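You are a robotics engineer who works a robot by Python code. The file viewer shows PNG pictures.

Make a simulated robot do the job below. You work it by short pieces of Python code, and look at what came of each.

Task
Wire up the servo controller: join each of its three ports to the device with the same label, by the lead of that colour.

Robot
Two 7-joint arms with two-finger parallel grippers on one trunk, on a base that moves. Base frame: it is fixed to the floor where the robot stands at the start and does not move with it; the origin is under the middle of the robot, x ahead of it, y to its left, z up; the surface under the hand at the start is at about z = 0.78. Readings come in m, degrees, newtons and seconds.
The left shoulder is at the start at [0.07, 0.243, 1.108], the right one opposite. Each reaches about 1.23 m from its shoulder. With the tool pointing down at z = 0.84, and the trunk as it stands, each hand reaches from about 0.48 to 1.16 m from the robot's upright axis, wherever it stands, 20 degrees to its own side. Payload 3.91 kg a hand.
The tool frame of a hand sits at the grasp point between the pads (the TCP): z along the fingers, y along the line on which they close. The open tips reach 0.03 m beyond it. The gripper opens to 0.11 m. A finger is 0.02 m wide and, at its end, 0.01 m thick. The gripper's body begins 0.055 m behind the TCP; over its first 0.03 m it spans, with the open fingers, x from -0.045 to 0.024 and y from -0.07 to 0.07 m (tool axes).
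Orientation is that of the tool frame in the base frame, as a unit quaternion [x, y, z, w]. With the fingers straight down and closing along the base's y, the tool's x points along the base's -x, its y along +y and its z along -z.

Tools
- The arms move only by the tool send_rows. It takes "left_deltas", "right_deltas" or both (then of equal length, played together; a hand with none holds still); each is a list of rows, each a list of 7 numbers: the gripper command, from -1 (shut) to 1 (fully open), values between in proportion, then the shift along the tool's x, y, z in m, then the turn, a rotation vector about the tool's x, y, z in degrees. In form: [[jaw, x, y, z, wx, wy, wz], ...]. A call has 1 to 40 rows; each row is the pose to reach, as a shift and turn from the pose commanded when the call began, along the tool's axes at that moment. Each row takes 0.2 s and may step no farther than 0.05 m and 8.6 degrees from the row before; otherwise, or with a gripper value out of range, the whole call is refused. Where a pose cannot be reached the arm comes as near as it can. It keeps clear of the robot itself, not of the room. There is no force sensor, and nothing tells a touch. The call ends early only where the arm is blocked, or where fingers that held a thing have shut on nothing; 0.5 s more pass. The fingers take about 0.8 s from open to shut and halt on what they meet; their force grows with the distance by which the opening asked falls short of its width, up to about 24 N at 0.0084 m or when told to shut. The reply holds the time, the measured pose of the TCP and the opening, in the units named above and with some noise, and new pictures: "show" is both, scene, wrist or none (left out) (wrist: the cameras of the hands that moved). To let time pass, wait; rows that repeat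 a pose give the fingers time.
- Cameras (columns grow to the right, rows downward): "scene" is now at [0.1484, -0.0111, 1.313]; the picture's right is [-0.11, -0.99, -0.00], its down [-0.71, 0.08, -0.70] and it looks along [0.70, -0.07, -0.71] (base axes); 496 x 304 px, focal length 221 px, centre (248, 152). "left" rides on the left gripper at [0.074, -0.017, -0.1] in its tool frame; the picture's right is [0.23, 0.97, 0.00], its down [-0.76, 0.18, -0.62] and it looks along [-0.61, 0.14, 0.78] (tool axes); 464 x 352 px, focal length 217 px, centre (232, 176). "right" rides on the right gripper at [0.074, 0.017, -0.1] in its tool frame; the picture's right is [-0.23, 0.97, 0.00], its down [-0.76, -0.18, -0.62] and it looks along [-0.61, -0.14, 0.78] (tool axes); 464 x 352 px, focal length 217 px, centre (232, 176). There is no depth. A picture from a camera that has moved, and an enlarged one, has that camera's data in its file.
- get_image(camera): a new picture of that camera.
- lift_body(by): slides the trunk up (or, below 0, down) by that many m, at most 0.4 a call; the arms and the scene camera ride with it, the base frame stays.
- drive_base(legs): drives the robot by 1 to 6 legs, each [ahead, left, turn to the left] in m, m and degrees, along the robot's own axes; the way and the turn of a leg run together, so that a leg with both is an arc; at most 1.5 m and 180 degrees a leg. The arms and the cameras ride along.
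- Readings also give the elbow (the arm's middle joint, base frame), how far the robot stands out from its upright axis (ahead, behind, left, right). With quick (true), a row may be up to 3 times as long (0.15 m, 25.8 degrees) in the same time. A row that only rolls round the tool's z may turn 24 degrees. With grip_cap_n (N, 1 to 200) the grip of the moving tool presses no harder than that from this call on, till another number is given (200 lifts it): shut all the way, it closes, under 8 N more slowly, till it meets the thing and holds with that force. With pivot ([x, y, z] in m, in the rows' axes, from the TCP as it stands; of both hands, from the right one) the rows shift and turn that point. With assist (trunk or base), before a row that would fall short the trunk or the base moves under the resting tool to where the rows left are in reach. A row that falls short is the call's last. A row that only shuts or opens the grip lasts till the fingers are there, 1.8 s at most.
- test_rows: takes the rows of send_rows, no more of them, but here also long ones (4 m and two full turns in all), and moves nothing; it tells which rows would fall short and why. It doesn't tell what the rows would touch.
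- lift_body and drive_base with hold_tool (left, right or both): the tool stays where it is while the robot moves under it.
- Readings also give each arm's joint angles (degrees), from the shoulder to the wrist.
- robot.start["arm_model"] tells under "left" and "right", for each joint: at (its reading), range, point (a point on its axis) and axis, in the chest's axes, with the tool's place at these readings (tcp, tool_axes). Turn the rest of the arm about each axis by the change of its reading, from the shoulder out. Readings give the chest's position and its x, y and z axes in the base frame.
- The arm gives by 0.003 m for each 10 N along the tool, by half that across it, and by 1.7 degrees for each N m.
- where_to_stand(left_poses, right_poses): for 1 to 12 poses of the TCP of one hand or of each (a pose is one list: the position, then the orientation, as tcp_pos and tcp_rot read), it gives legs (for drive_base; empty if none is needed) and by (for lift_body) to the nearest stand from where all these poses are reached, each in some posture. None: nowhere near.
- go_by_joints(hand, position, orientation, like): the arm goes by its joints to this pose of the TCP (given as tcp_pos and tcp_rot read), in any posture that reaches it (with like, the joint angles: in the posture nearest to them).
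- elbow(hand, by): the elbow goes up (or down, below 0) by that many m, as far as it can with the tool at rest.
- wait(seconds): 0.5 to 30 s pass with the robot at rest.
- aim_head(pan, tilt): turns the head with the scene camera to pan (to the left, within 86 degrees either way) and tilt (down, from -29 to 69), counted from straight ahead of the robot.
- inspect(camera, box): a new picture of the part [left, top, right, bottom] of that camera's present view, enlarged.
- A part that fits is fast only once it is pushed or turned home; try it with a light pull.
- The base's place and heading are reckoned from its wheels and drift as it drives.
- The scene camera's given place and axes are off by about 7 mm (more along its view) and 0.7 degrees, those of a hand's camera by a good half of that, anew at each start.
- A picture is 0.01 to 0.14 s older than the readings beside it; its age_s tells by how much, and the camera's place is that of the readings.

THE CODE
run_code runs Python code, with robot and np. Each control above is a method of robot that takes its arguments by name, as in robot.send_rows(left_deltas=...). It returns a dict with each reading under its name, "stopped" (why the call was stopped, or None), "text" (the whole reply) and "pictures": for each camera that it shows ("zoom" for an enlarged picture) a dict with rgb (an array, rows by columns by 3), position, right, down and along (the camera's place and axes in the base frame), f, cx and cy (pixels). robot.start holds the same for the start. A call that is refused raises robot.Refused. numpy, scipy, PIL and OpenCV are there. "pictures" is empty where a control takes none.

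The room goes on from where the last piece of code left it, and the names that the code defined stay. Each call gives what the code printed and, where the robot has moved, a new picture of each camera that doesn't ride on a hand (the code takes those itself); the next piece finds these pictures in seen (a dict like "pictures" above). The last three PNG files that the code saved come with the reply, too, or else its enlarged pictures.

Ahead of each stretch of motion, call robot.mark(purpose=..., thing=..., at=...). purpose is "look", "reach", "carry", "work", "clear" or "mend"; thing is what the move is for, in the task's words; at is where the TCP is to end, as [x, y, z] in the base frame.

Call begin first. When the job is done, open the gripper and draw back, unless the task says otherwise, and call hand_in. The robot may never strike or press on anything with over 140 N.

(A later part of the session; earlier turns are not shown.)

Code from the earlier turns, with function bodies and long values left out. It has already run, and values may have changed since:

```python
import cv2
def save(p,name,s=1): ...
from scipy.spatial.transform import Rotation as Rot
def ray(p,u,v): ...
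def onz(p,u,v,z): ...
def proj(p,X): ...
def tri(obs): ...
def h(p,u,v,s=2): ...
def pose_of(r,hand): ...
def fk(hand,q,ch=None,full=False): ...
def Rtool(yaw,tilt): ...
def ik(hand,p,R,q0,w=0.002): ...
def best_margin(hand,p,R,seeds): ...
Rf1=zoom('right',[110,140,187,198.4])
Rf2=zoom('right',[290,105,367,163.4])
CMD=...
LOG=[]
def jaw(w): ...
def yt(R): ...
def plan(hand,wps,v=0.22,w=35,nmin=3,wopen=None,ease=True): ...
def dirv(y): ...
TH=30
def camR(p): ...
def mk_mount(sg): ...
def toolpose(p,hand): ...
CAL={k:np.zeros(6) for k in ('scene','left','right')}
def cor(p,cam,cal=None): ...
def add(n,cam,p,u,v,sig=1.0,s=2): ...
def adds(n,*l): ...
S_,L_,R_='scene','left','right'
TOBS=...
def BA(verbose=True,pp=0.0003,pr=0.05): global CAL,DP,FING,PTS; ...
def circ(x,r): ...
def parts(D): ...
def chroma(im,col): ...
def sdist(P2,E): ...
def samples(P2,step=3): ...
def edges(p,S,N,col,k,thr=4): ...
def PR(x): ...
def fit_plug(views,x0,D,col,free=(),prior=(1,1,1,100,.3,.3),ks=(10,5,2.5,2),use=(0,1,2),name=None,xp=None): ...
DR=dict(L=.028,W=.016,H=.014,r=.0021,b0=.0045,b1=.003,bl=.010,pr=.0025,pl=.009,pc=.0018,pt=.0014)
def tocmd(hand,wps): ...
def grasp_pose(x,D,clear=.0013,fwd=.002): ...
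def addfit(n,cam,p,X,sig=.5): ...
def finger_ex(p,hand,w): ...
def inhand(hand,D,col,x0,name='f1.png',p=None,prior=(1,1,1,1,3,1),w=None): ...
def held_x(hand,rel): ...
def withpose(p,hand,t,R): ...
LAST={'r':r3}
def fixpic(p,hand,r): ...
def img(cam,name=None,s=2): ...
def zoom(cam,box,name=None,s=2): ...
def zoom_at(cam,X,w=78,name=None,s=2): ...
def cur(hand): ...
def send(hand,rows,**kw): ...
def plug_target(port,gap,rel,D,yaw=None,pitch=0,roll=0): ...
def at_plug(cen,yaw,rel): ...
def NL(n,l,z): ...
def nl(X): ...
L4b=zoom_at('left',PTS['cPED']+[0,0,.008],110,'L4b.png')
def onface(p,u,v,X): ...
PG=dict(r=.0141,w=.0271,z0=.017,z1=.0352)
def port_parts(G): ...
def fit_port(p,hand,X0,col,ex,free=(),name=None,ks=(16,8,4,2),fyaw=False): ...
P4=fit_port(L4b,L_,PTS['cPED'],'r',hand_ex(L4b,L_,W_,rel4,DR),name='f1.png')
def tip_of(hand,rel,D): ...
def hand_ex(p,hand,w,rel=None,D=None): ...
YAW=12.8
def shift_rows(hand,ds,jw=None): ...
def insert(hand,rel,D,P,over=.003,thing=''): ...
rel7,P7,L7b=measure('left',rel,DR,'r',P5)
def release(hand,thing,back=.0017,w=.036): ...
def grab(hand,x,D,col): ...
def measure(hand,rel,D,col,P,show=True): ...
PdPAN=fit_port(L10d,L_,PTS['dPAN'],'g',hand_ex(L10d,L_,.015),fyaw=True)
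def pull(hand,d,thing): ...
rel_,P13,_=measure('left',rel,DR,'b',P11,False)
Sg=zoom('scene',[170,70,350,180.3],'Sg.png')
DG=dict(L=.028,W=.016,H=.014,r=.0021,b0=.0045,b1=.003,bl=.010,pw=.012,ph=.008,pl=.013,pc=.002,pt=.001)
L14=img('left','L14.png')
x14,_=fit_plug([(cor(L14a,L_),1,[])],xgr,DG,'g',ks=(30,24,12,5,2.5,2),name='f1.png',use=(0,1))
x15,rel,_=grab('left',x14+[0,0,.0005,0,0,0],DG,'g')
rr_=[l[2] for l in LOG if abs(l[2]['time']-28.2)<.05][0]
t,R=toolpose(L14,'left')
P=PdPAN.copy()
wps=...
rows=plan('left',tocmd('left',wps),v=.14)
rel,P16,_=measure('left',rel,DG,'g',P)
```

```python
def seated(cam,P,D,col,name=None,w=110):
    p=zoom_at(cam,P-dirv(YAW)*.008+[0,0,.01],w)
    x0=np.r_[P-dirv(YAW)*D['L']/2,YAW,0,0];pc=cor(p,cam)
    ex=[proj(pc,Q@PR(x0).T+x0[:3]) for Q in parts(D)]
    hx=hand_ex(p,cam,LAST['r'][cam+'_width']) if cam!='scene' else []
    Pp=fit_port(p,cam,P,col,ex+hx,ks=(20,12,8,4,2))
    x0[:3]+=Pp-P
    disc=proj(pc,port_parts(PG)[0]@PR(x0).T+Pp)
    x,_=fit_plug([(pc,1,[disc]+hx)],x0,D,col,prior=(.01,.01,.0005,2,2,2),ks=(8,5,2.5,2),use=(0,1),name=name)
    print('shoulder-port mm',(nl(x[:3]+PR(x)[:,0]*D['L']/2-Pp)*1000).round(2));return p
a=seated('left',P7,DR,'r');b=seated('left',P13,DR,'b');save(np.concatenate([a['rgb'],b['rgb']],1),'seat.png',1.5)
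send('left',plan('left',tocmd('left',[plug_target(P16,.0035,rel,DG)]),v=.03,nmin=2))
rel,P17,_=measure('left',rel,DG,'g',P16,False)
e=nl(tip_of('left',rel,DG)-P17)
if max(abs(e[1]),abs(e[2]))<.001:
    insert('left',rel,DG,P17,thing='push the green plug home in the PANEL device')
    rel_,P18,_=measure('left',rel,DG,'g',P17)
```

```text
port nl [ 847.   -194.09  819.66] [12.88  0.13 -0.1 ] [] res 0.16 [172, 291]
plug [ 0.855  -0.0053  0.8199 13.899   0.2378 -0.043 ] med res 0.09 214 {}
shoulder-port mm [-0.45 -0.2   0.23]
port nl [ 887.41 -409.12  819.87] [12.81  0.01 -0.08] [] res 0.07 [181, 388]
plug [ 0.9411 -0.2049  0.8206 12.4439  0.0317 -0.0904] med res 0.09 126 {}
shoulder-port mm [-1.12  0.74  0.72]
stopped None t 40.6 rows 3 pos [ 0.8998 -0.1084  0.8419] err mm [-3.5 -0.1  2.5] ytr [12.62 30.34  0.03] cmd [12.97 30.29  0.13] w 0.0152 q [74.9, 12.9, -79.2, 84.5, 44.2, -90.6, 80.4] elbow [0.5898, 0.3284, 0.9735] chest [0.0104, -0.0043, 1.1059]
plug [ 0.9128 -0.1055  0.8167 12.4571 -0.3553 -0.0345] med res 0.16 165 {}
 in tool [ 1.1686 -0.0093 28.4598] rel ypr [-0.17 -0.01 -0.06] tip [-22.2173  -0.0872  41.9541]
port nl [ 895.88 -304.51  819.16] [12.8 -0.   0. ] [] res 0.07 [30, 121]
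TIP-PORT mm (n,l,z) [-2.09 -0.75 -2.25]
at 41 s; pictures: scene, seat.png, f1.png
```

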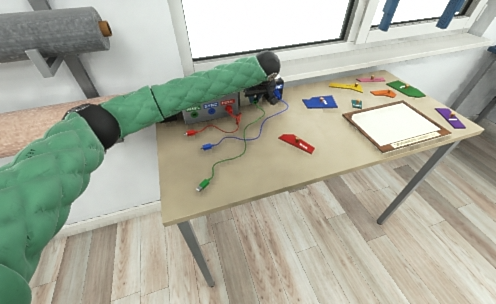

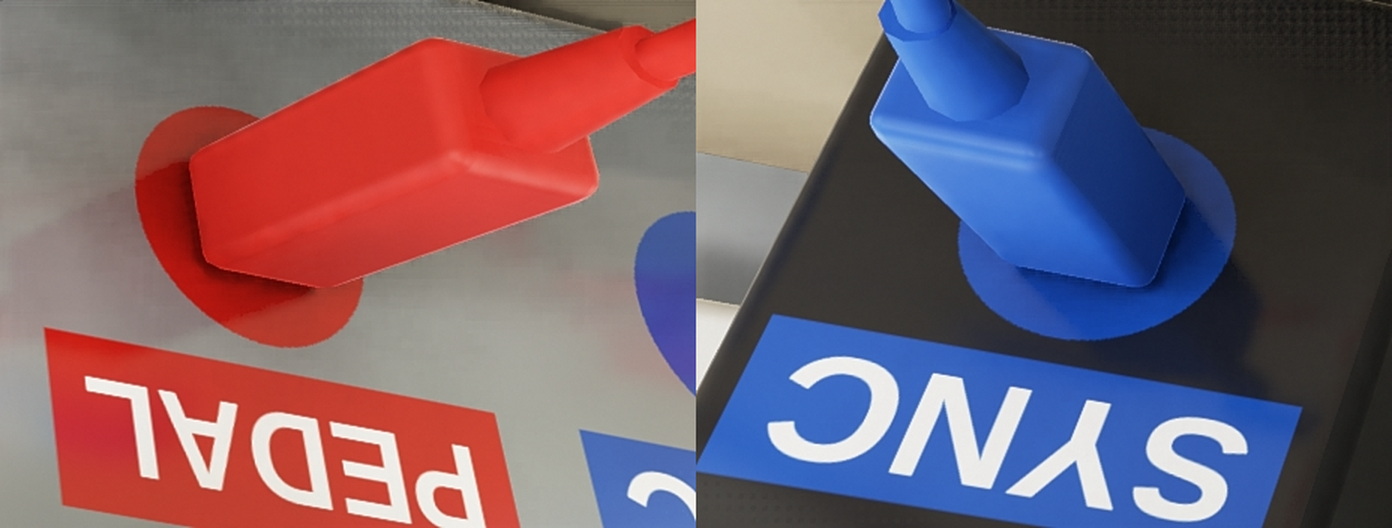

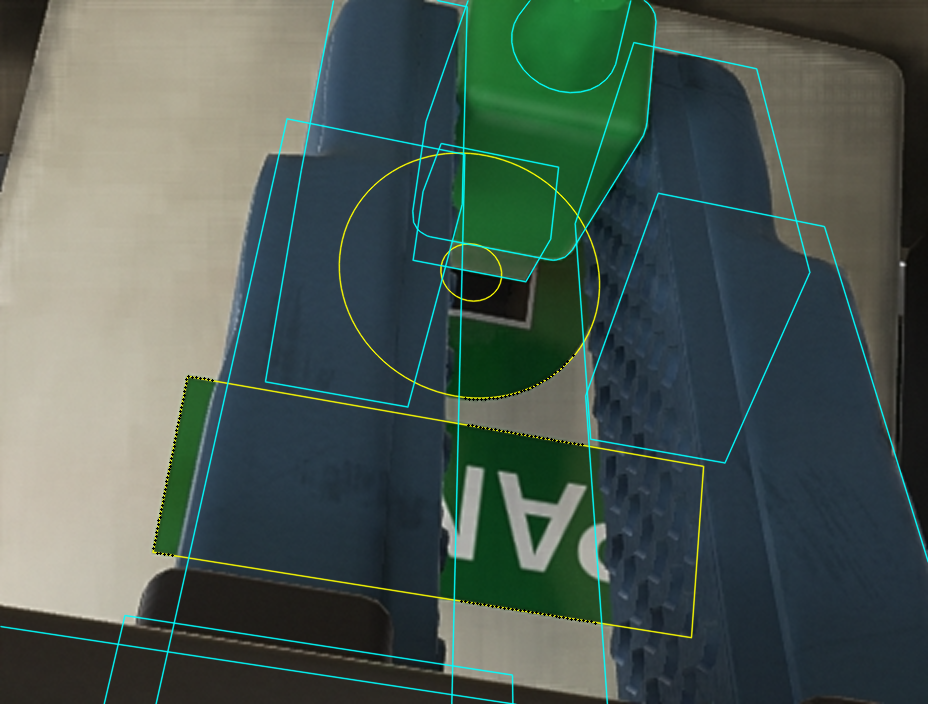

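```python
send('left',shift_rows('left',[(0,-e[1]*.8,-e[2]*.95)]))
rel,P17,_=measure('left',rel,DG,'g',P17,False)
e=nl(tip_of('left',rel,DG)-P17)
if max(abs(e[1]),abs(e[2]))<.001:
    insert('left',rel,DG,P17,thing='push the green plug home in the PANEL device')
    rel_,P18,_=measure('left',rel,DG,'g',P17)
```

```text
stopped None t 41.3 rows 1 pos [ 0.8995 -0.1081  0.8434] err mm [-3.6 -0.4  1.9] ytr [13.23 30.35  0.1 ] cmd [12.97 30.29  0.13] w 0.0152 q [75.0, 12.8, -79.1, 84.4, 44.3, -91.0, 80.7] elbow [0.589, 0.3237, 0.9755] chest [0.0104, -0.0043, 1.1059]
plug [ 0.9125 -0.105   0.8182 13.087  -0.3034 -0.0134] med res 0.16 165 {}
 in tool [ 1.1527 -0.0054 28.4823] rel ypr [-0.14  0.05 -0.11] tip [-22.2191  -0.0733  42.0011]
port nl [ 895.21 -304.31  818.3 ] [12.8 -0.   0. ] [] res 0.06 [22, 123]
TIP-PORT mm (n,l,z) [-1.62 -0.11  0.08]
stopped None t 43.1 rows 8 pos [ 0.9152 -0.1041  0.8441] err mm [-5.1 -0.4  2.7] ytr [12.98 29.63  0.13] cmd [12.97 30.29  0.13] w 0.0152 q [75.4, 12.4, -79.1, 81.8, 45.1, -89.8, 79.1] elbow [0.5895, 0.326, 0.9795] chest [0.0088, -0.0042, 1.1076]
plug [ 0.9278 -0.1012  0.8189 12.727   0.2277  0.0132] med res 0.18 166 {}
 in tool [ 1.1946 -0.0381 28.2947] rel ypr [-0.25 -0.15 -0.12] tip [-22.2226  -0.156   41.7343]
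port nl [ 895.   -303.96  819.01] [12.8  0.   0. ] [] res 0.04 [0, 68]
TIP-PORT mm (n,l,z) [14.34 -0.29 -0.2 ]
at 43 s; pictures: scene, f2.png, f1.png
```

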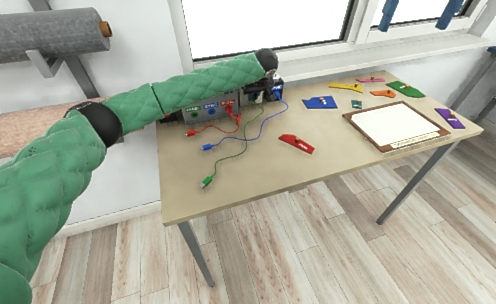

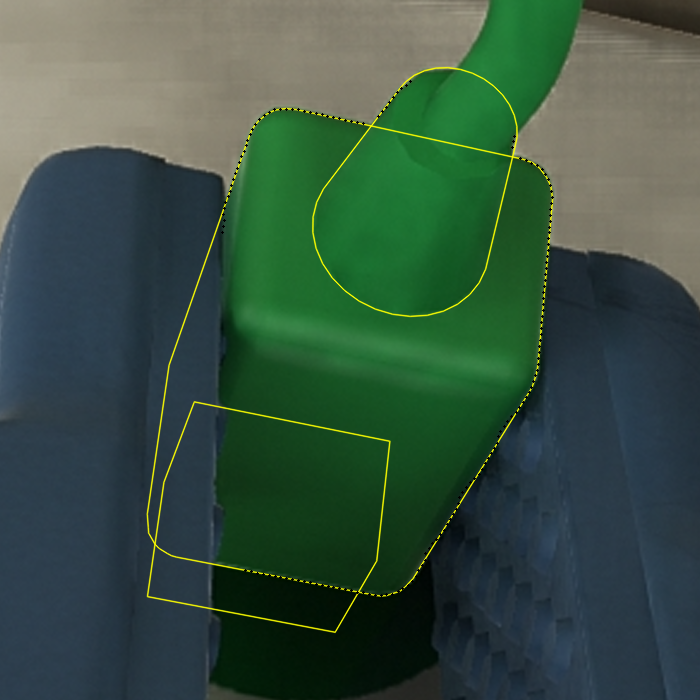

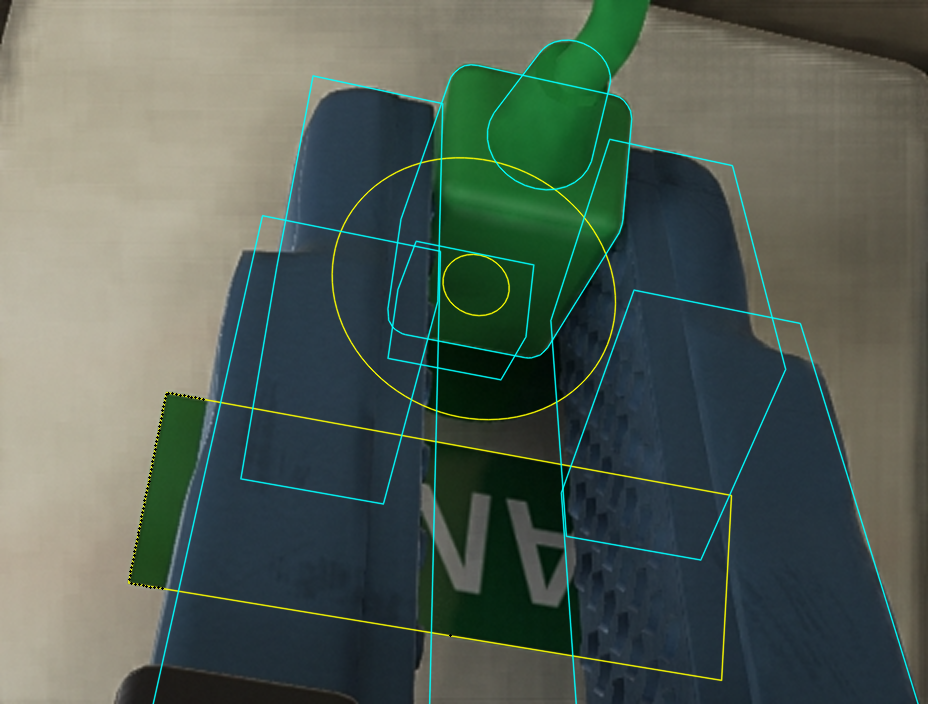

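```python
pull('left',.004,'light pull on the green plug')
rel_,P19,_=measure('left',rel,DG,'g',P17,False)
Sh=zoom('scene',[170,95,334,195.5],'Sh.png')
Si=zoom('scene',[170,155,252,205]);Sj=zoom('scene',[170,112,252,162],'Sj.png')
```

```text
stopped None t 43.8 rows 3 pos [ 0.915  -0.104   0.8438] err mm [-1.4  0.6  2.4] ytr [13.1  30.12  0.04] cmd [12.97 30.29  0.13] w 0.0152 q [75.4, 12.6, -79.2, 82.4, 44.6, -89.7, 79.4] elbow [0.5913, 0.3247, 0.9815] chest [0.0106, -0.0039, 1.1075]
moved mm [-0.17  0.14 -0.3 ]
plug [ 0.9278 -0.101   0.8187 12.9066 -0.2665 -0.049 ] med res 0.22 166 {}
 in tool [ 1.1811 -0.0483 28.3132] rel ypr [-0.19 -0.15 -0.09] tip [-22.2358  -0.1388  41.7535]
port nl [ 895.26 -303.88  818.92] [12.8 -0.   0. ] [] res 0.03 [0, 70]
TIP-PORT mm (n,l,z) [14.15 -0.16 -0.08]
at 44 s; pictures: scene, f1.png, Sh.png, Sj.png
```

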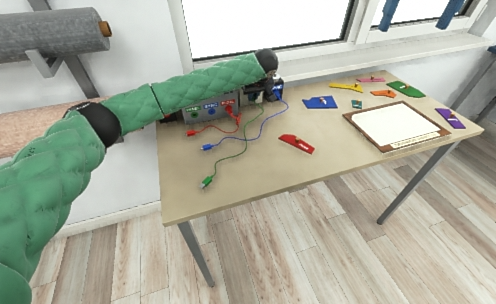

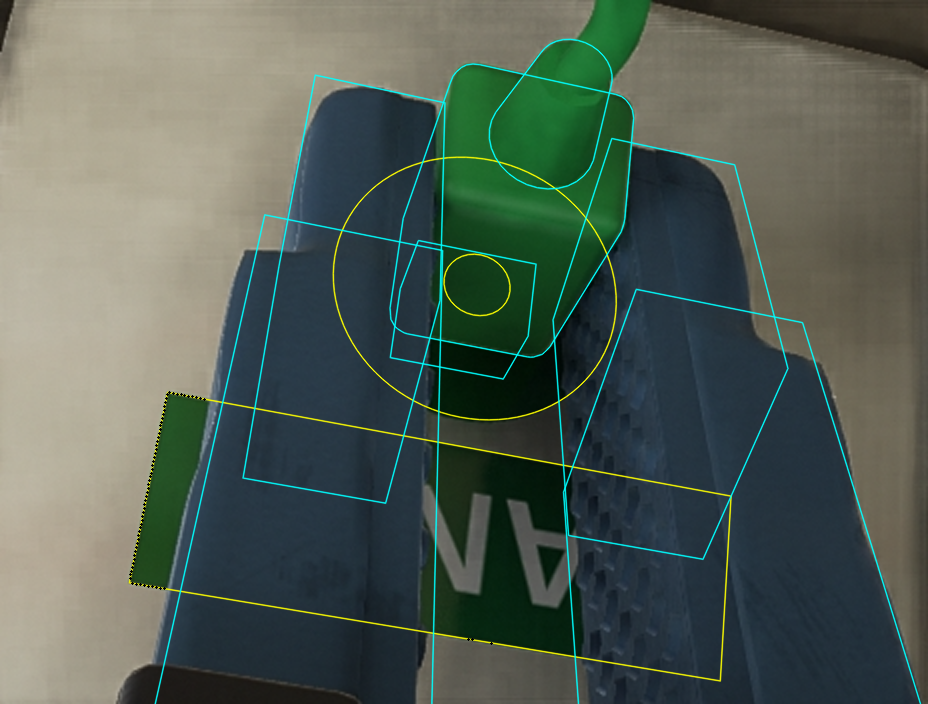

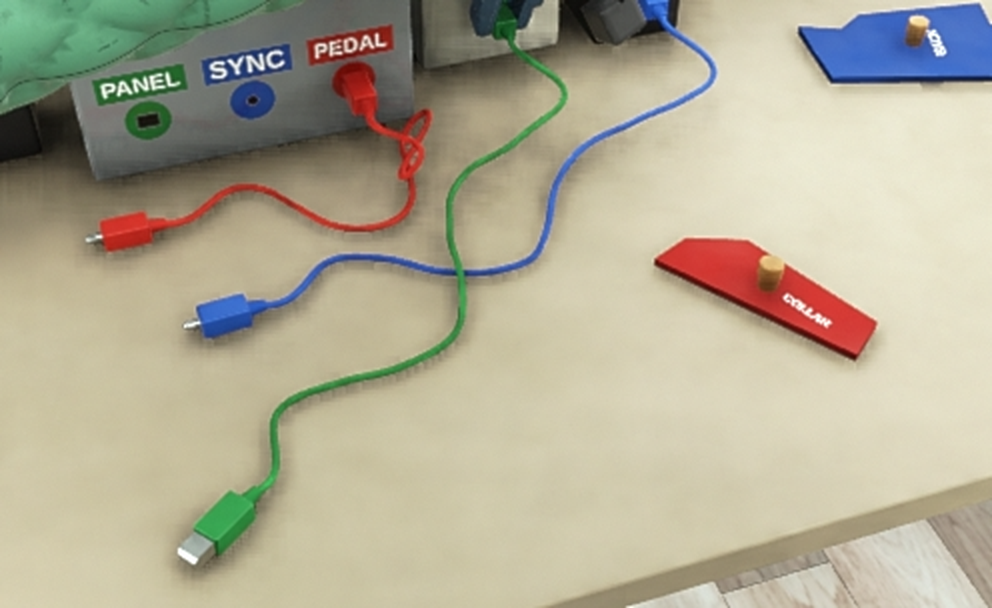

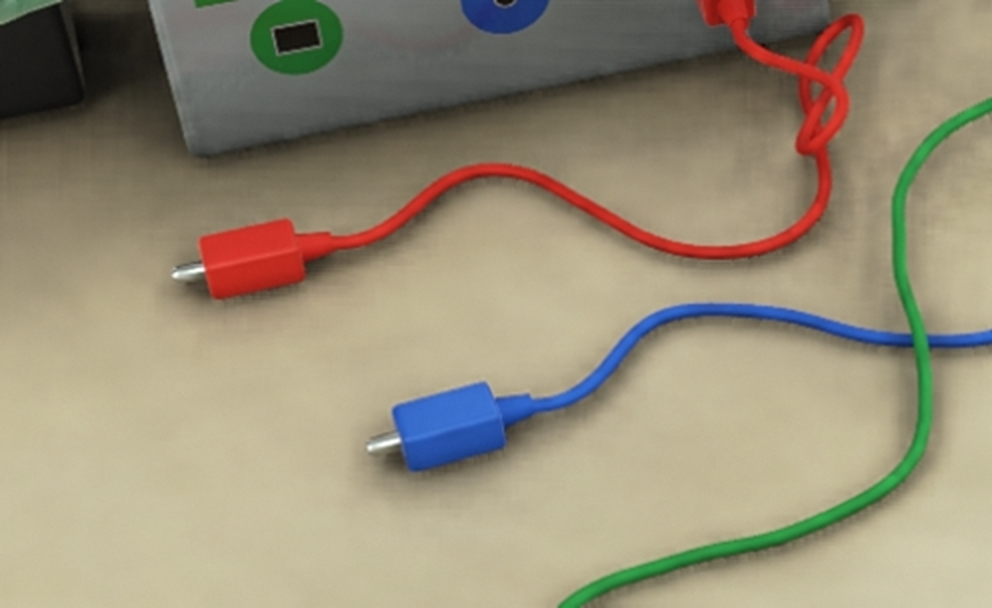

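```python
t,R=cur('left')
park=np.array([.62,.43,1.0])
wps=[(t-.055*R[:,2],R),(NL(.72,-.25,.96),Rtool(5,TH)),(park,Rtool(-40,TH))]
print(robot.test_rows(left_deltas=plan('left',tocmd('left',wps),v=.22))['text'])
release('left',"green plug in the PANEL device")
robot.mark(purpose='clear',thing='left hand away from the leads',at=[float(v) for v in park])
send('left',plan('left',tocmd('left',wps),v=.22))
L20=img('left','L20.png')
Sk=zoom('scene',[170,112,252,162]);Sl=zoom('scene',[170,155,252,205]);Sm=zoom('scene',[146,82,228,132],'Sm.png');Sn=zoom('scene',[210,76,292,126],'Sn.png')
```

```text
every row is in reach
stopped None t 44.5 rows 2 pos [ 0.9152 -0.1039  0.8441] err mm [-2.9  0.3  2.7] ytr [13.1  30.12  0.04] cmd [12.97 30.29  0.13] w 0.0361 q [75.4, 12.6, -79.2, 82.3, 44.6, -89.7, 79.3] elbow [0.5913, 0.3247, 0.9815] chest [0.0104, -0.0035, 1.1066]
stopped None t 50.7 rows 25 pos [0.6199 0.4314 0.9991] err mm [-3.   1.7  1.8] ytr [-40.03  30.14   0.25] cmd [-40.13  30.04   0.18] w 0.0361 q [67.3, 86.6, -59.2, 126.7, 93.4, -66.9, -0.1] elbow [0.1352, 0.7838, 1.1016] chest [0.0066, 0.0012, 1.1092]
at 51 s; pictures: scene, L20.png, Sm.png, Sn.png
```

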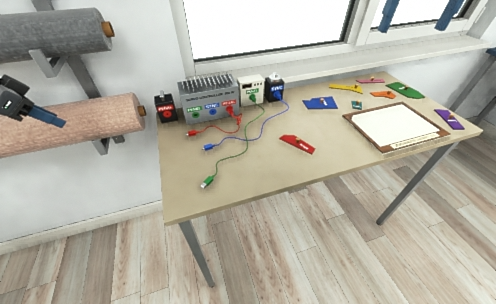

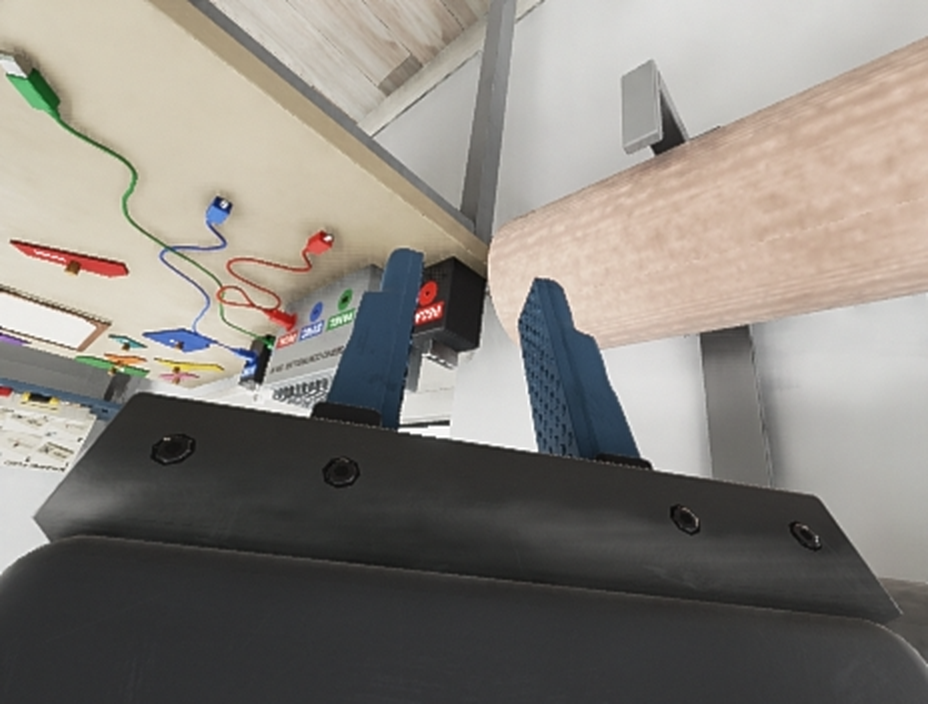

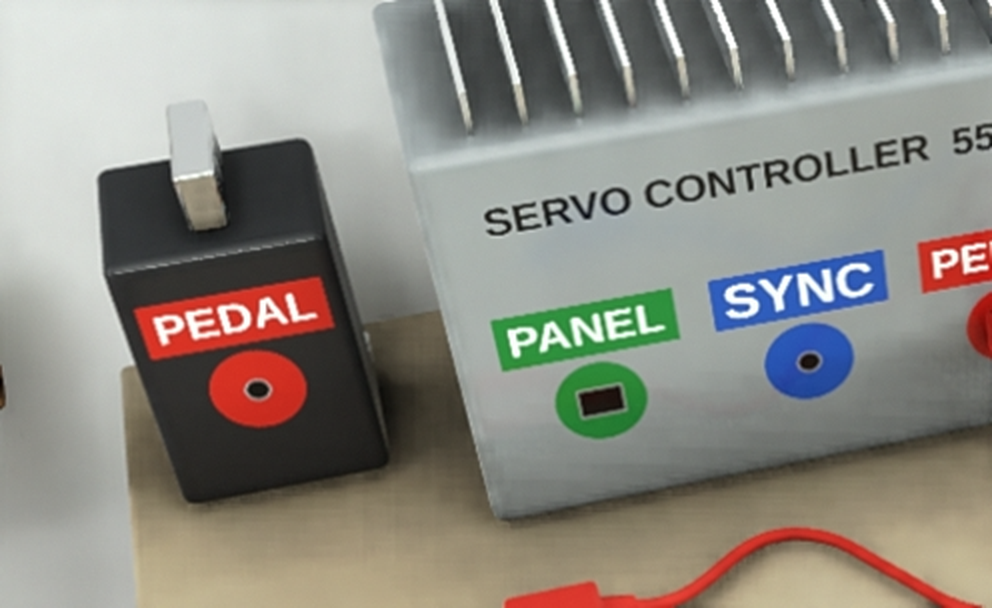

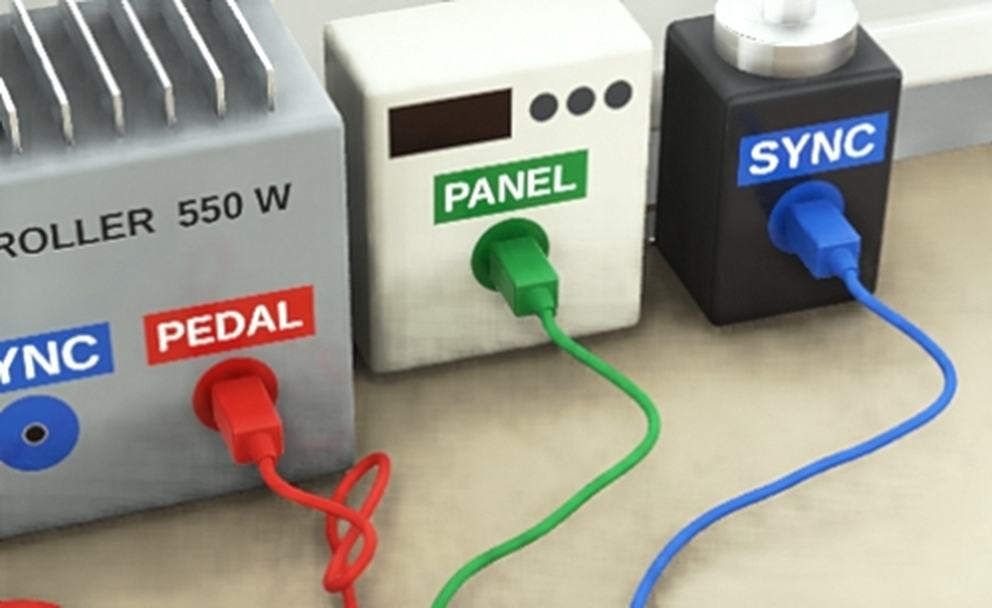

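```python
XS={}
for n,(u,v,y,D,col,S) in dict(rl=(192,133,100,DR,'r',Sk),bl=(208,147.5,106,DR,'b',Sk),gl=(208.5,181,145,DG,'g',Sl)).items():
    x0=np.r_[onz(cor(seen['scene'],S_),u,v,.786),y,0,0]
    x,_=fit_plug([(cor(S,S_),1,[])],x0,D,col,prior=(1,1,.0003,100,.3,.3),ks=(20,10,5,2.5),use=(0,1))
    p=zoom_at('left',x[:3],78)
    XS[n],_=fit_plug([(cor(S,S_),1,[]),(cor(p,L_),1,[])],x,D,col,prior=(1,1,.0003,100,.3,.3),ks=(20,10,5,4),use=(0,1),name='f1.png' if n=='rl' else None)
    print(n,nl(XS[n]))
save(Rf1,'Rf1.png',2);save(Rf2,'Rf2.png',2)
gp,gR=grasp_pose(XS['rl'],DR)
q0=np.array(LAST['r']['right_joint angles'])
for back in (.12,.2):
    pre=gp-back*gR[:,2]-dirv(YAW)*.03
    q1,e=ik('right',pre,gR,np.array([80,28,-85,98,92,-68,-30.]));print(pre,q1.round(),e)
    for s in np.linspace(0,1,11):
        P_,R_m,pts=fk('right',q0+(q1-q0)*s,full=True);print(round(s,1),P_.round(2),R_m[:,2].round(2),'elbow',pts[3].round(2),'wrist',pts[5].round(2))
print(robot.test_rows(right_deltas=plan('right',[(pre,gR)],v=.25))['text'])
```

```text
plug [  0.7738   0.1394   0.786  103.0876  -0.0018   0.0027] med res 0.16 72 {}
plug [  0.774    0.1395   0.7858 103.3975  -0.0182   0.0043] med res 0.1 151 {}
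rl [ 0.7857 -0.0354  0.7858]
plug [  0.6955   0.0787   0.786  106.012    0.0015   0.0022] med res 0.21 76 {}
plug [  0.6962   0.0787   0.7855 106.3926  -0.046    0.0054] med res 0.18 164 {}
bl [ 0.6963 -0.0775  0.7855]
plug [  0.5513   0.0744   0.786  139.8367  -0.0047  -0.0022] med res 0.21 75 {}
plug [  0.5524   0.074    0.7853 139.8234  -0.0934  -0.0346] med res 0.31 226 {}
gl [ 0.5551 -0.0502  0.7853]
[0.7617 0.0619 0.915 ] [ 81.  29. -81.  97. 101. -72. -38.] 2.6097210428320674e-05
0.0 [ 0.59 -0.38  1.2 ] [ 0.  0. -1.] elbow [ 0.19 -0.67  1.42] wrist [ 0.59 -0.38  1.39]
0.1 [ 0.6 -0.4  1.2] [ 0.14  0.49 -0.86] elbow [ 0.13 -0.72  1.35] wrist [ 0.57 -0.49  1.37]
0.2 [ 0.63 -0.43  1.22] [ 0.35  0.8  -0.5 ] elbow [ 0.1  -0.76  1.27] wrist [ 0.56 -0.58  1.32]
0.3 [ 0.67 -0.48  1.23] [ 0.55  0.83 -0.08] elbow [ 0.09 -0.78  1.18] wrist [ 0.57 -0.64  1.25]
0.4 [ 0.73 -0.52  1.21] [0.73 0.66 0.2 ] elbow [ 0.12 -0.78  1.09] wrist [ 0.59 -0.65  1.17]
0.5 [ 0.8  -0.52  1.15] [0.86 0.46 0.24] elbow [ 0.17 -0.77  1.01] wrist [ 0.64 -0.61  1.1 ]
0.6 [ 0.87 -0.46  1.07] [0.92 0.38 0.08] elbow [ 0.24 -0.73  0.96] wrist [ 0.69 -0.54  1.06]
0.7 [ 0.91 -0.34  1.  ] [ 0.87  0.46 -0.19] elbow [ 0.33 -0.69  0.94] wrist [ 0.75 -0.43  1.04]
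0.8 [ 0.91 -0.19  0.95] [ 0.64  0.6  -0.47] elbow [ 0.42 -0.63  0.94] wrist [ 0.78 -0.3   1.04]
0.9 [ 0.85 -0.04  0.92] [ 0.28  0.65 -0.71] elbow [ 0.49 -0.55  0.98] wrist [ 0.8  -0.16  1.06]
1.0 [0.76 0.06 0.91] [-0.12  0.49 -0.87] elbow [ 0.56 -0.47  1.03] wrist [ 0.78 -0.03  1.08]
[0.7709 0.023  0.9843] [ 84.  32. -78.  97. 105. -76. -40.] 3.306261302458257e-05
0.0 [ 0.59 -0.38  1.2 ] [ 0.  0. -1.] elbow [ 0.19 -0.67  1.42] wrist [ 0.59 -0.38  1.39]
0.1 [ 0.6  -0.4   1.21] [ 0.15  0.5  -0.85] elbow [ 0.13 -0.72  1.35] wrist [ 0.57 -0.49  1.37]
0.2 [ 0.63 -0.43  1.24] [ 0.36  0.8  -0.48] elbow [ 0.09 -0.76  1.27] wrist [ 0.56 -0.58  1.33]
0.3 [ 0.67 -0.48  1.26] [ 0.57  0.82 -0.05] elbow [ 0.09 -0.78  1.18] wrist [ 0.56 -0.63  1.27]
0.4 [ 0.73 -0.53  1.25] [0.74 0.63 0.23] elbow [ 0.11 -0.78  1.1 ] wrist [ 0.59 -0.65  1.2 ]
0.5 [ 0.8  -0.54  1.19] [0.87 0.42 0.27] elbow [ 0.17 -0.77  1.03] wrist [ 0.63 -0.62  1.14]
0.6 [ 0.87 -0.49  1.12] [0.94 0.33 0.09] elbow [ 0.24 -0.74  0.98] wrist [ 0.69 -0.55  1.1 ]
0.7 [ 0.91 -0.37  1.05] [ 0.89  0.42 -0.19] elbow [ 0.32 -0.7   0.96] wrist [ 0.74 -0.45  1.09]
0.8 [ 0.91 -0.22  1.01] [ 0.66  0.58 -0.47] elbow [ 0.41 -0.64  0.97] wrist [ 0.78 -0.33  1.1 ]
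0.9 [ 0.86 -0.08  0.99] [ 0.29  0.64 -0.71] elbow [ 0.49 -0.57  1.  ] wrist [ 0.8  -0.2   1.12]
1.0 [0.77 0.02 0.98] [-0.12  0.49 -0.87] elbow [ 0.55 -0.5   1.07] wrist [ 0.79 -0.07  1.15]
right hand would fall short: row 10, 11, 12, 13, 14, 15, 16, 17 (row 10: joint 1, 7 at its end (1 is at the shoulder); short by 0.031 m and 7.0 degrees; another posture of the arm reaches the last pose; with assist the robot looks for a place from which the rows are in reach)
at 51 s; pictures: scene, f1.png, Rf1.png, Rf2.png
```

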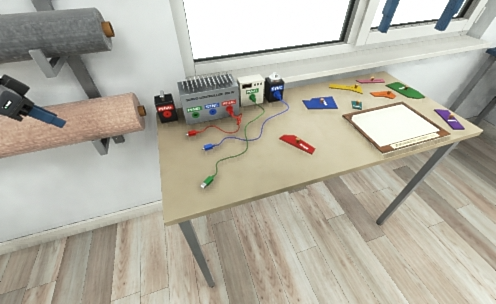

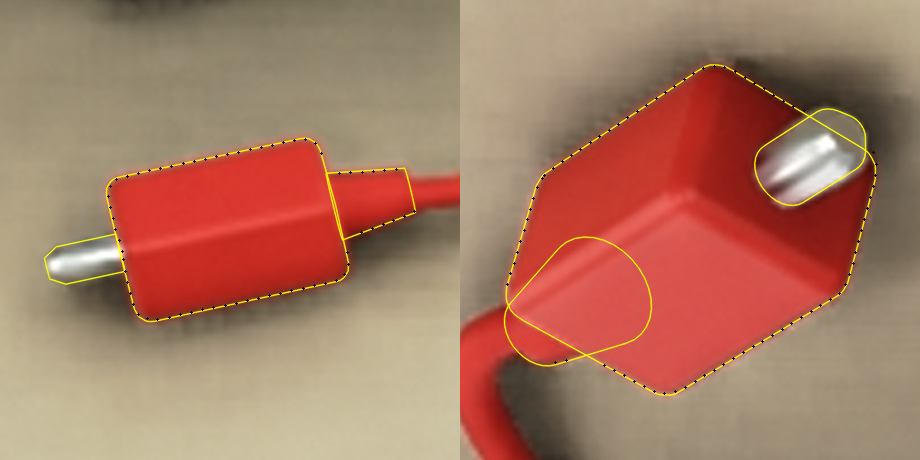

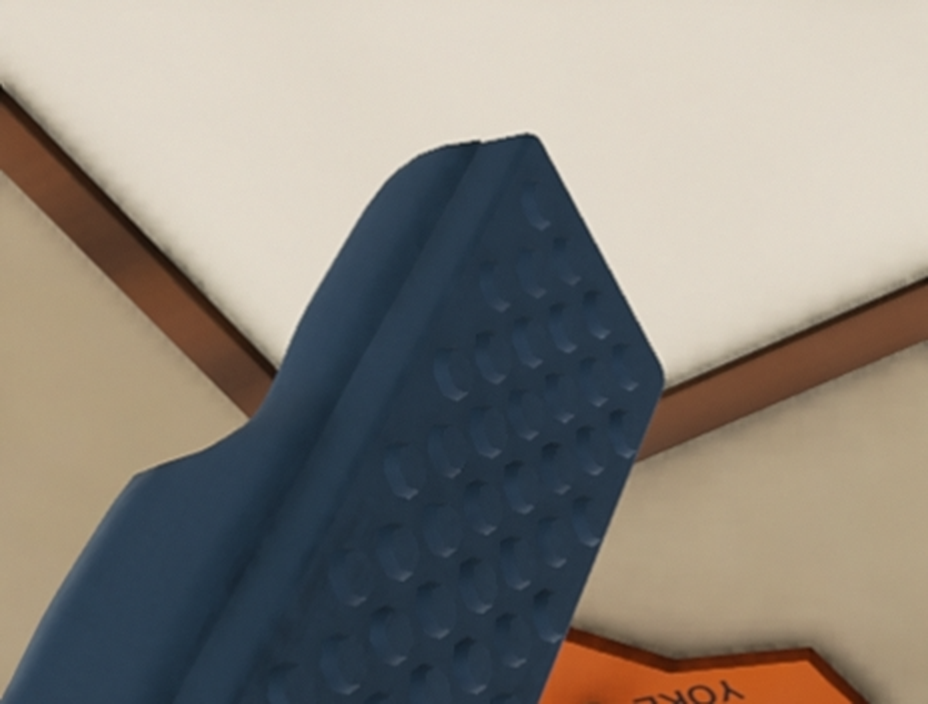

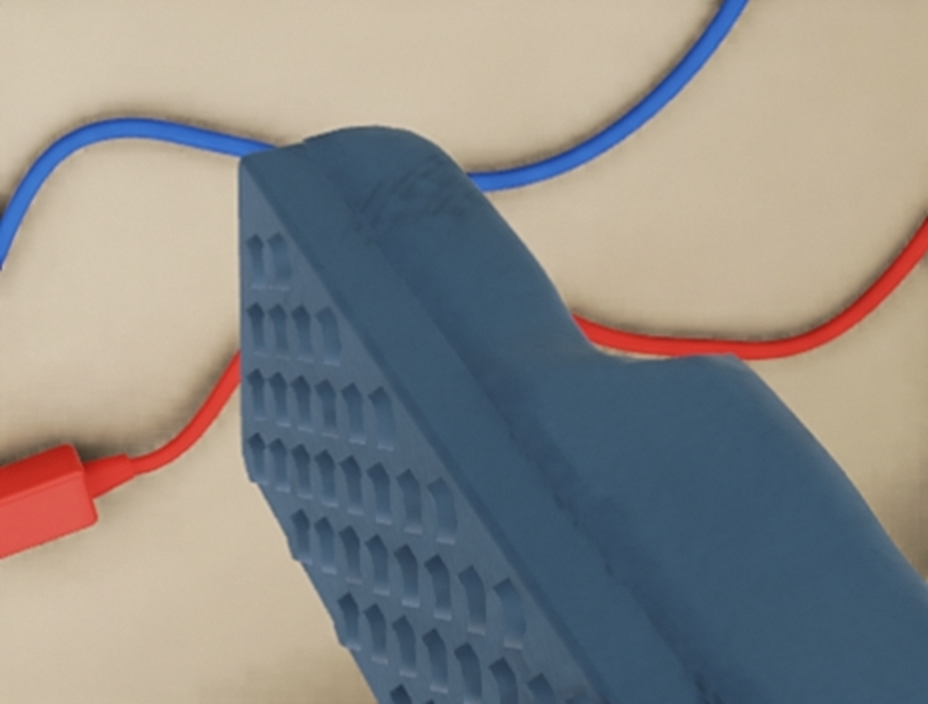

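```python
TOBS+=[(R_,Rf1,Rf1,R_,1,-.055,535/2,130/2,1.5),(R_,Rf1,Rf1,R_,-1,-.055,668/2,380/2,1.5),(R_,Rf2,Rf2,R_,1,.055,238/2,157/2,1.5),(R_,Rf2,Rf2,R_,-1,.055,242/2,462/2,2.5)]
pre=np.array([.73,-.05,1.03]);Rp=Rtool(72,25)
q1,e=ik('right',pre,Rp,np.array([80,38,-80,105,85,-75,0.]));print(q1.round(),e)
robot.mark(purpose='reach',thing='red lead, left plug',at=[float(v) for v in gp])
try:
    r=robot.go_by_joints(hand='right',position=pre.tolist(),orientation=Rot.from_matrix(Rp).as_quat().tolist(),like=q1.tolist())
    LAST['r']=r;print(r['text']);CMD['right'].update(p=pre,R=Rp)
    R21=img('right','R21.png')
except robot.Refused as ex: print('refused',ex)
```

```text
[ 86.  41. -74. 111.  93. -78.  -2.] 1.1877111455744548e-05
time: 58.2
left_tcp_pos: [0.6198, 0.431, 0.9991]
left_tcp_rot: [0.331, 0.907, -0.087, 0.245]
left_width: 0.0361
left_joint angles: [67.6, 86.7, -58.9, 127.0, 93.5, -67.3, 0.3]
left_elbow: [0.1369, 0.7812, 1.1015]
right_tcp_pos: [0.7314, -0.0475, 1.0278]
right_tcp_rot: [-0.572, 0.791, 0.127, 0.175]
right_width: 0.1098
right_joint angles: [85.6, 41.1, -73.4, 111.9, 92.4, -78.8, -1.3]
right_elbow: [0.4992, -0.5713, 1.0844]
trunk travel left (down, up): [-0.553, 0.387]
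robot x, y, heading: [-0.0012, -0.0026, -0.1]
stands out: [0.8, 0.27, 0.868, 0.657]
chest position: [0.0082, 0.0025, 1.1059]
chest axes: [[1.0, 0.0, -0.0078], [0.0, 1.0, -0.0022], [0.0078, 0.0022, 1.0]]
head pan, tilt: [-6.2, 44.9]
at 58 s; pictures: scene, R21.png
```

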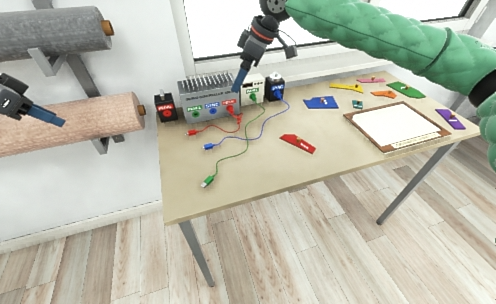

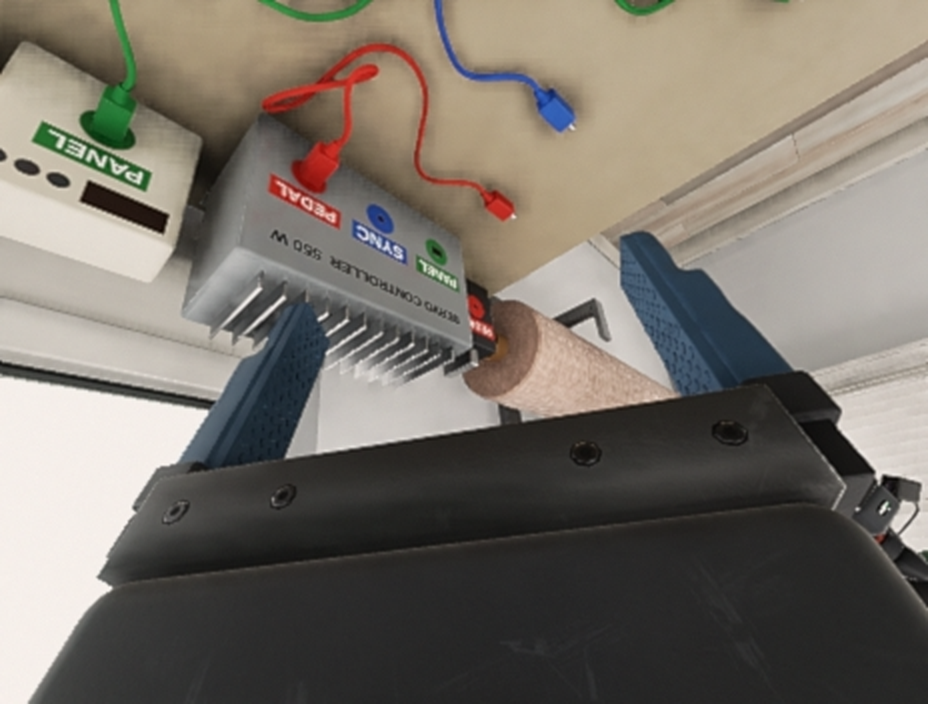

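```python
R21a=zoom('right',[125,75,255,173.6],'R21a.png')
R21b=zoom('right',[5,40,95,108.3],'R21b.png')
t,R=cur('right');tl,Rl=cur('left')
img('left','L21.png')
```

```text
at 58 s; pictures: R21a.png, R21b.png, L21.png
```

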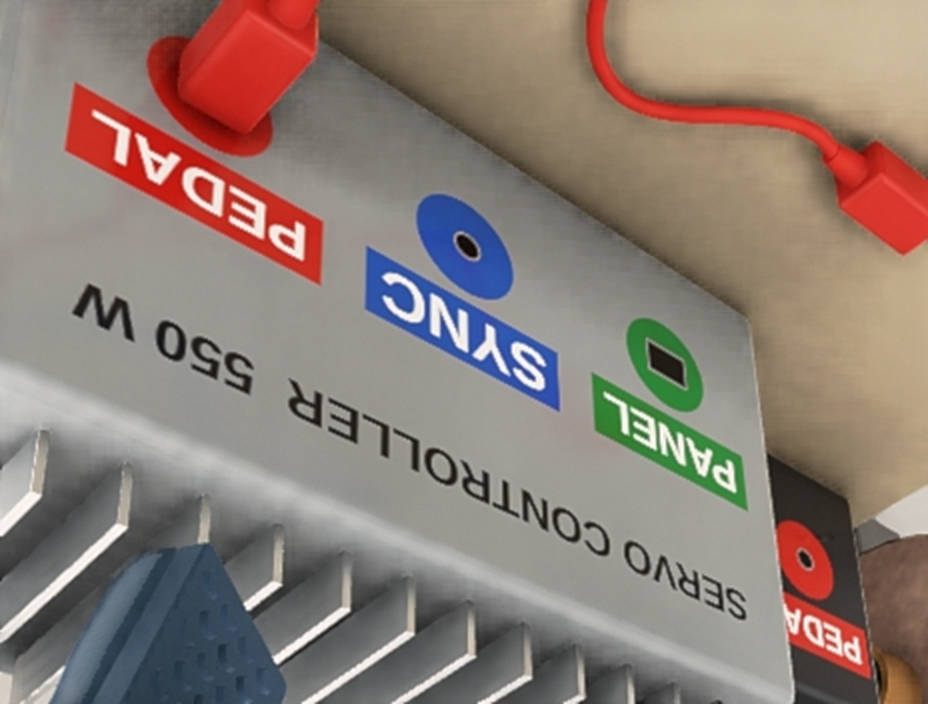

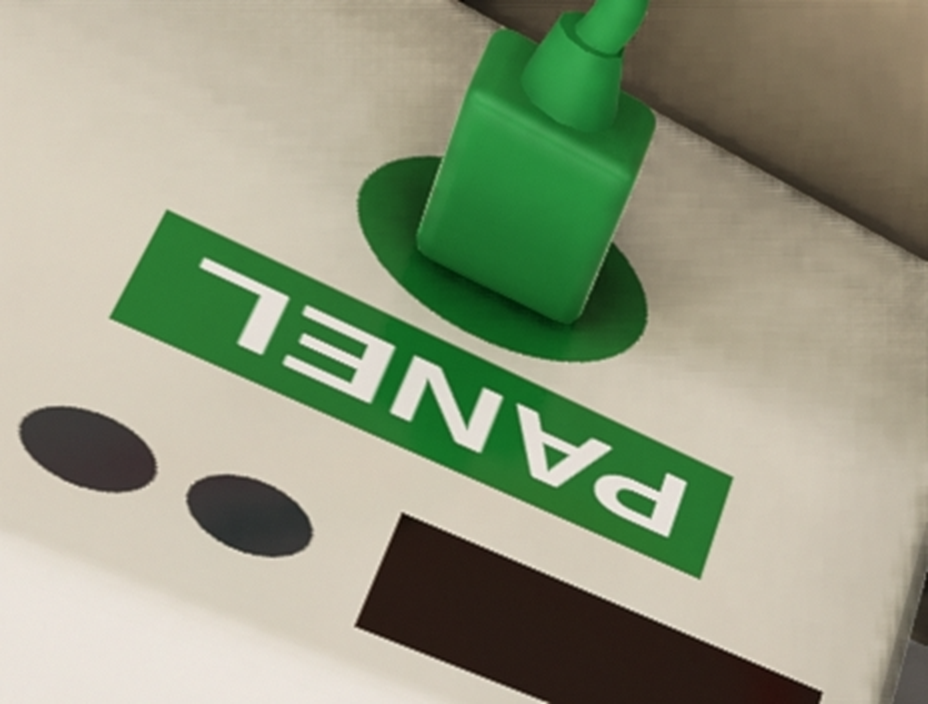

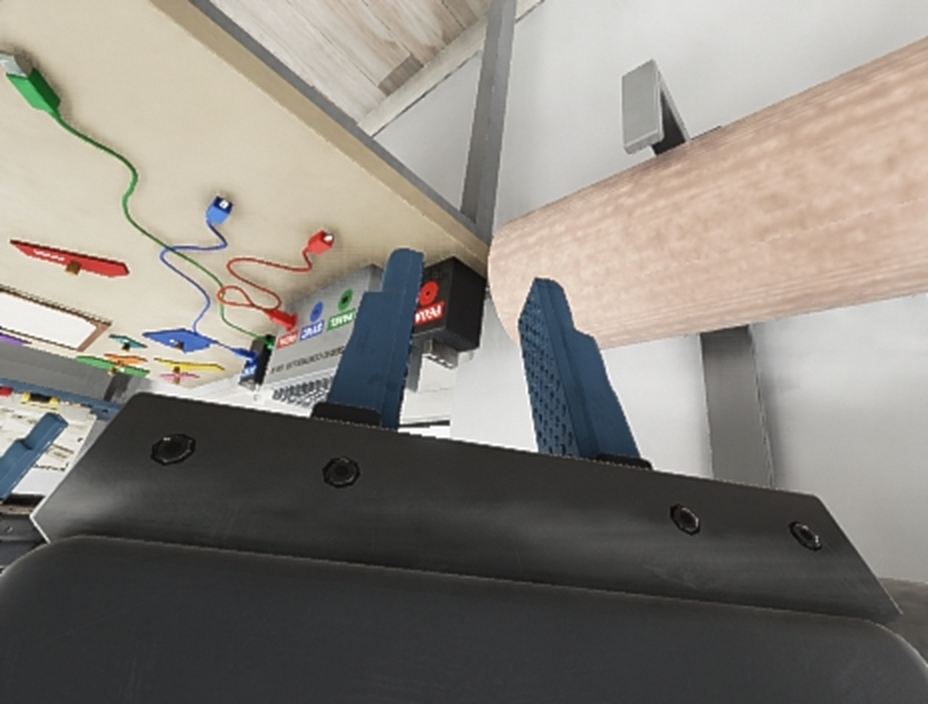

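```python
for n,uv in dict(cPED_BR=(76,82),cPED_TR=(64,150),cPED_BL=(323,221),cPED_TL=(321,285),cSYN=(466,246),cSYN_BR=(367,246),cSYN_TR=(365,308),cSYN_BL=(558,352),cSYN_TL=(561,412),cPAN=(666,365),cPAN_BR=(593,373),cPAN_TR=(595,429),cPAN_BL=(741,455),cPAN_TL=(748,511),dPED=(805,559)).items(): add(n,R_,R21a,*uv)
add('dPAN_BR',R_,R21b,167,209);add('dPAN_BL',R_,R21b,733,477)
CAL_old={k:v.copy() for k,v in CAL.items()}
BA(pp=.001,pr=.1,verbose=False)
for k in DP: print(np.array(k),(DP[k][:3]*1000).round(2),np.degrees(DP[k][3:]).round(2))
for n in ('cPED','cSYN','cPAN','dPED','dPAN'): print(n,nl(PTS[n]))
fit_port(R21a,R_,PTS['cSYN'],'b',[]);fit_port(R21a,R_,PTS['cPAN'],'g',[])
R21c=zoom_at('right',XS['rl'][:3],78);xrl,_=fit_plug([(cor(R21c,R_),1,[])],XS['rl'],DR,'r',ks=(20,10,5,2.5,2),use=(0,1));print(nl(xrl))
t,R=pose_of(rr_,'left');im=cv2.resize(Sg['rgb'],None,fx=5,fy=5,interpolation=cv2.INTER_CUBIC)
for y0,c_ in((.054,(255,255,0)),):
    B=np.array([[x,y,z] for x in(-.023,.023) for y in(-y0,y0) for z in(-.055,-.115)]);Q=proj(cor(Sg,S_),B@R.T+t)*5
    for i in range(8):
        for j in range(i):
            if (B[i]!=B[j]).sum()==1: cv2.line(im,tuple(Q[i].astype(int)),tuple(Q[j].astype(int)),c_,1)
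save((255*(im[:500,1250:2000]/255.)**.6).astype(np.uint8),'w.png')
```

```text
scene [-4.461   2.4207  4.2311] [-0.2265 -0.5499 -0.1752]
left [-2.979  -1.5718  0.9472] [-0.4092 -0.0555 -0.1984]
right [ 1.2408 -0.784  -8.0849] [-0.0177 -0.2386  0.1361]
finger [0.0098 0.0008 0.0304] [[-0.3, -0.5], [0.4, -0.0], [-0.0, -0.1], [-0.4, 0.4], [-0.6, 0.9], [0.6, -0.3], [-0.4, -0.3], [-0.1, -0.1], [0.1, -0.2], [-0.2, 0.2], [0.0, 0.9], [0.2, -0.0], [-0.1, -0.4], [-0.0, -0.8]] cost 18.6061400561031
[ 0.1484 -0.0111  1.313 ] [0.15 0.18 0.25] [-0.03  0.01 -0.  ]
[ 0.5231 -0.3609  1.2947] [ 0.06 -0.42 -0.24] [ 0.03 -0.03  0.03]
[ 0.681  -0.146   1.0872] [-0.11 -0.19 -0.95] [-0.02 -0.01  0.04]
[ 0.6947 -0.0575  0.8941] [0.52 0.36 0.07] [-0.01 -0.01 -0.  ]
[ 0.801  -0.1143  0.9454] [ 1.1  -0.09  0.8 ] [-0.05  0.04 -0.03]
[0.8111 0.1941 1.2323] [ 0.11 -0.28 -0.2 ] [0.02 0.01 0.  ]
[ 0.8112 -0.1487  0.8606] [ 0.12 -0.03 -0.09] [ 0.  0. -0.]
[ 0.8114 -0.1476  0.866 ] [-0.03  0.24 -0.52] [-0.01  0.01 -0.  ]
cPED [ 0.8451 -0.1942  0.8188]
cSYN [ 0.8449 -0.1293  0.8191]
cPAN [ 0.845  -0.0642  0.8191]
dPED [0.885  0.0358 0.819 ]
dPAN [ 0.8953 -0.3043  0.8191]
port nl [ 846.68 -127.89  817.77] [12.8  -0.   -0.01] [] res 0.07 [78, 141]
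port nl [848.09 -61.09 815.98] [12.8 -0.  -0. ] [] res 0.14 [66, 114]
plug [  0.7747   0.1407   0.7848 103.497   -0.014    0.0082] med res 0.06 117 {}
[ 0.7866 -0.0344  0.7848]
at 58 s; pictures: w.png
```

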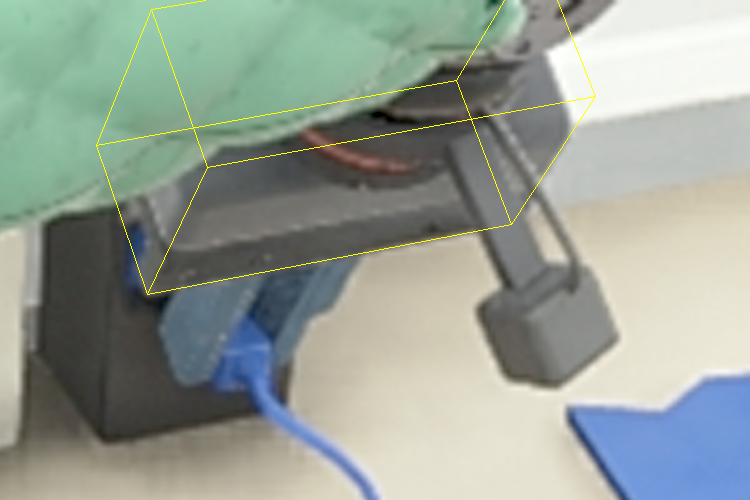

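```python
xg=XS['rl'].copy();xg[:3]-=dirv(YAW)*.004;xg[3]=99.5
gp,gR=grasp_pose(xg,DR)
wps=[(gp-.13*gR[:,2]-dirv(YAW)*.018,Rtool(95,TH)),(gp-.035*gR[:,2]-dirv(YAW)*.003,gR)]
rows=plan('right',tocmd('right',wps),v=.14,wopen=.038)
print(robot.test_rows(right_deltas=rows)['text'])
send('right',rows)
R22=img('right','R22.png');R22a=zoom_at('right',xrl[:3],85)
x22,_=fit_plug([(cor(R22a,R_),1,[])],xrl,DR,'r',ks=(30,24,12,5,2.5,2),name='f1.png',use=(0,1));print(nl(x22),nl(cur('right')[0]))
R22f=zoom('right',[165,110,285,201],'R22f.png')
```

```text
every row is in reach
stopped None t 61.4 rows 10 pos [0.7694 0.1048 0.8456] err mm [-1.4 -0.6  2. ] ytr [99.84 29.95  0.06] cmd [99.75 30.   -0.05] w 0.0375 q [73.6, 25.1, -78.0, 95.3, 91.6, -70.5, -33.9] elbow [0.5556, -0.4416, 0.9697] chest [0.009, 0.0047, 1.1065]
plug [  0.7731   0.1391   0.7874 103.6252  -0.03    -0.0111] med res 0.06 209 {}
[ 0.7847 -0.0356  0.7874] [ 0.7735 -0.0683  0.8456]
at 61 s; pictures: scene, R22.png, f1.png, R22f.png
```

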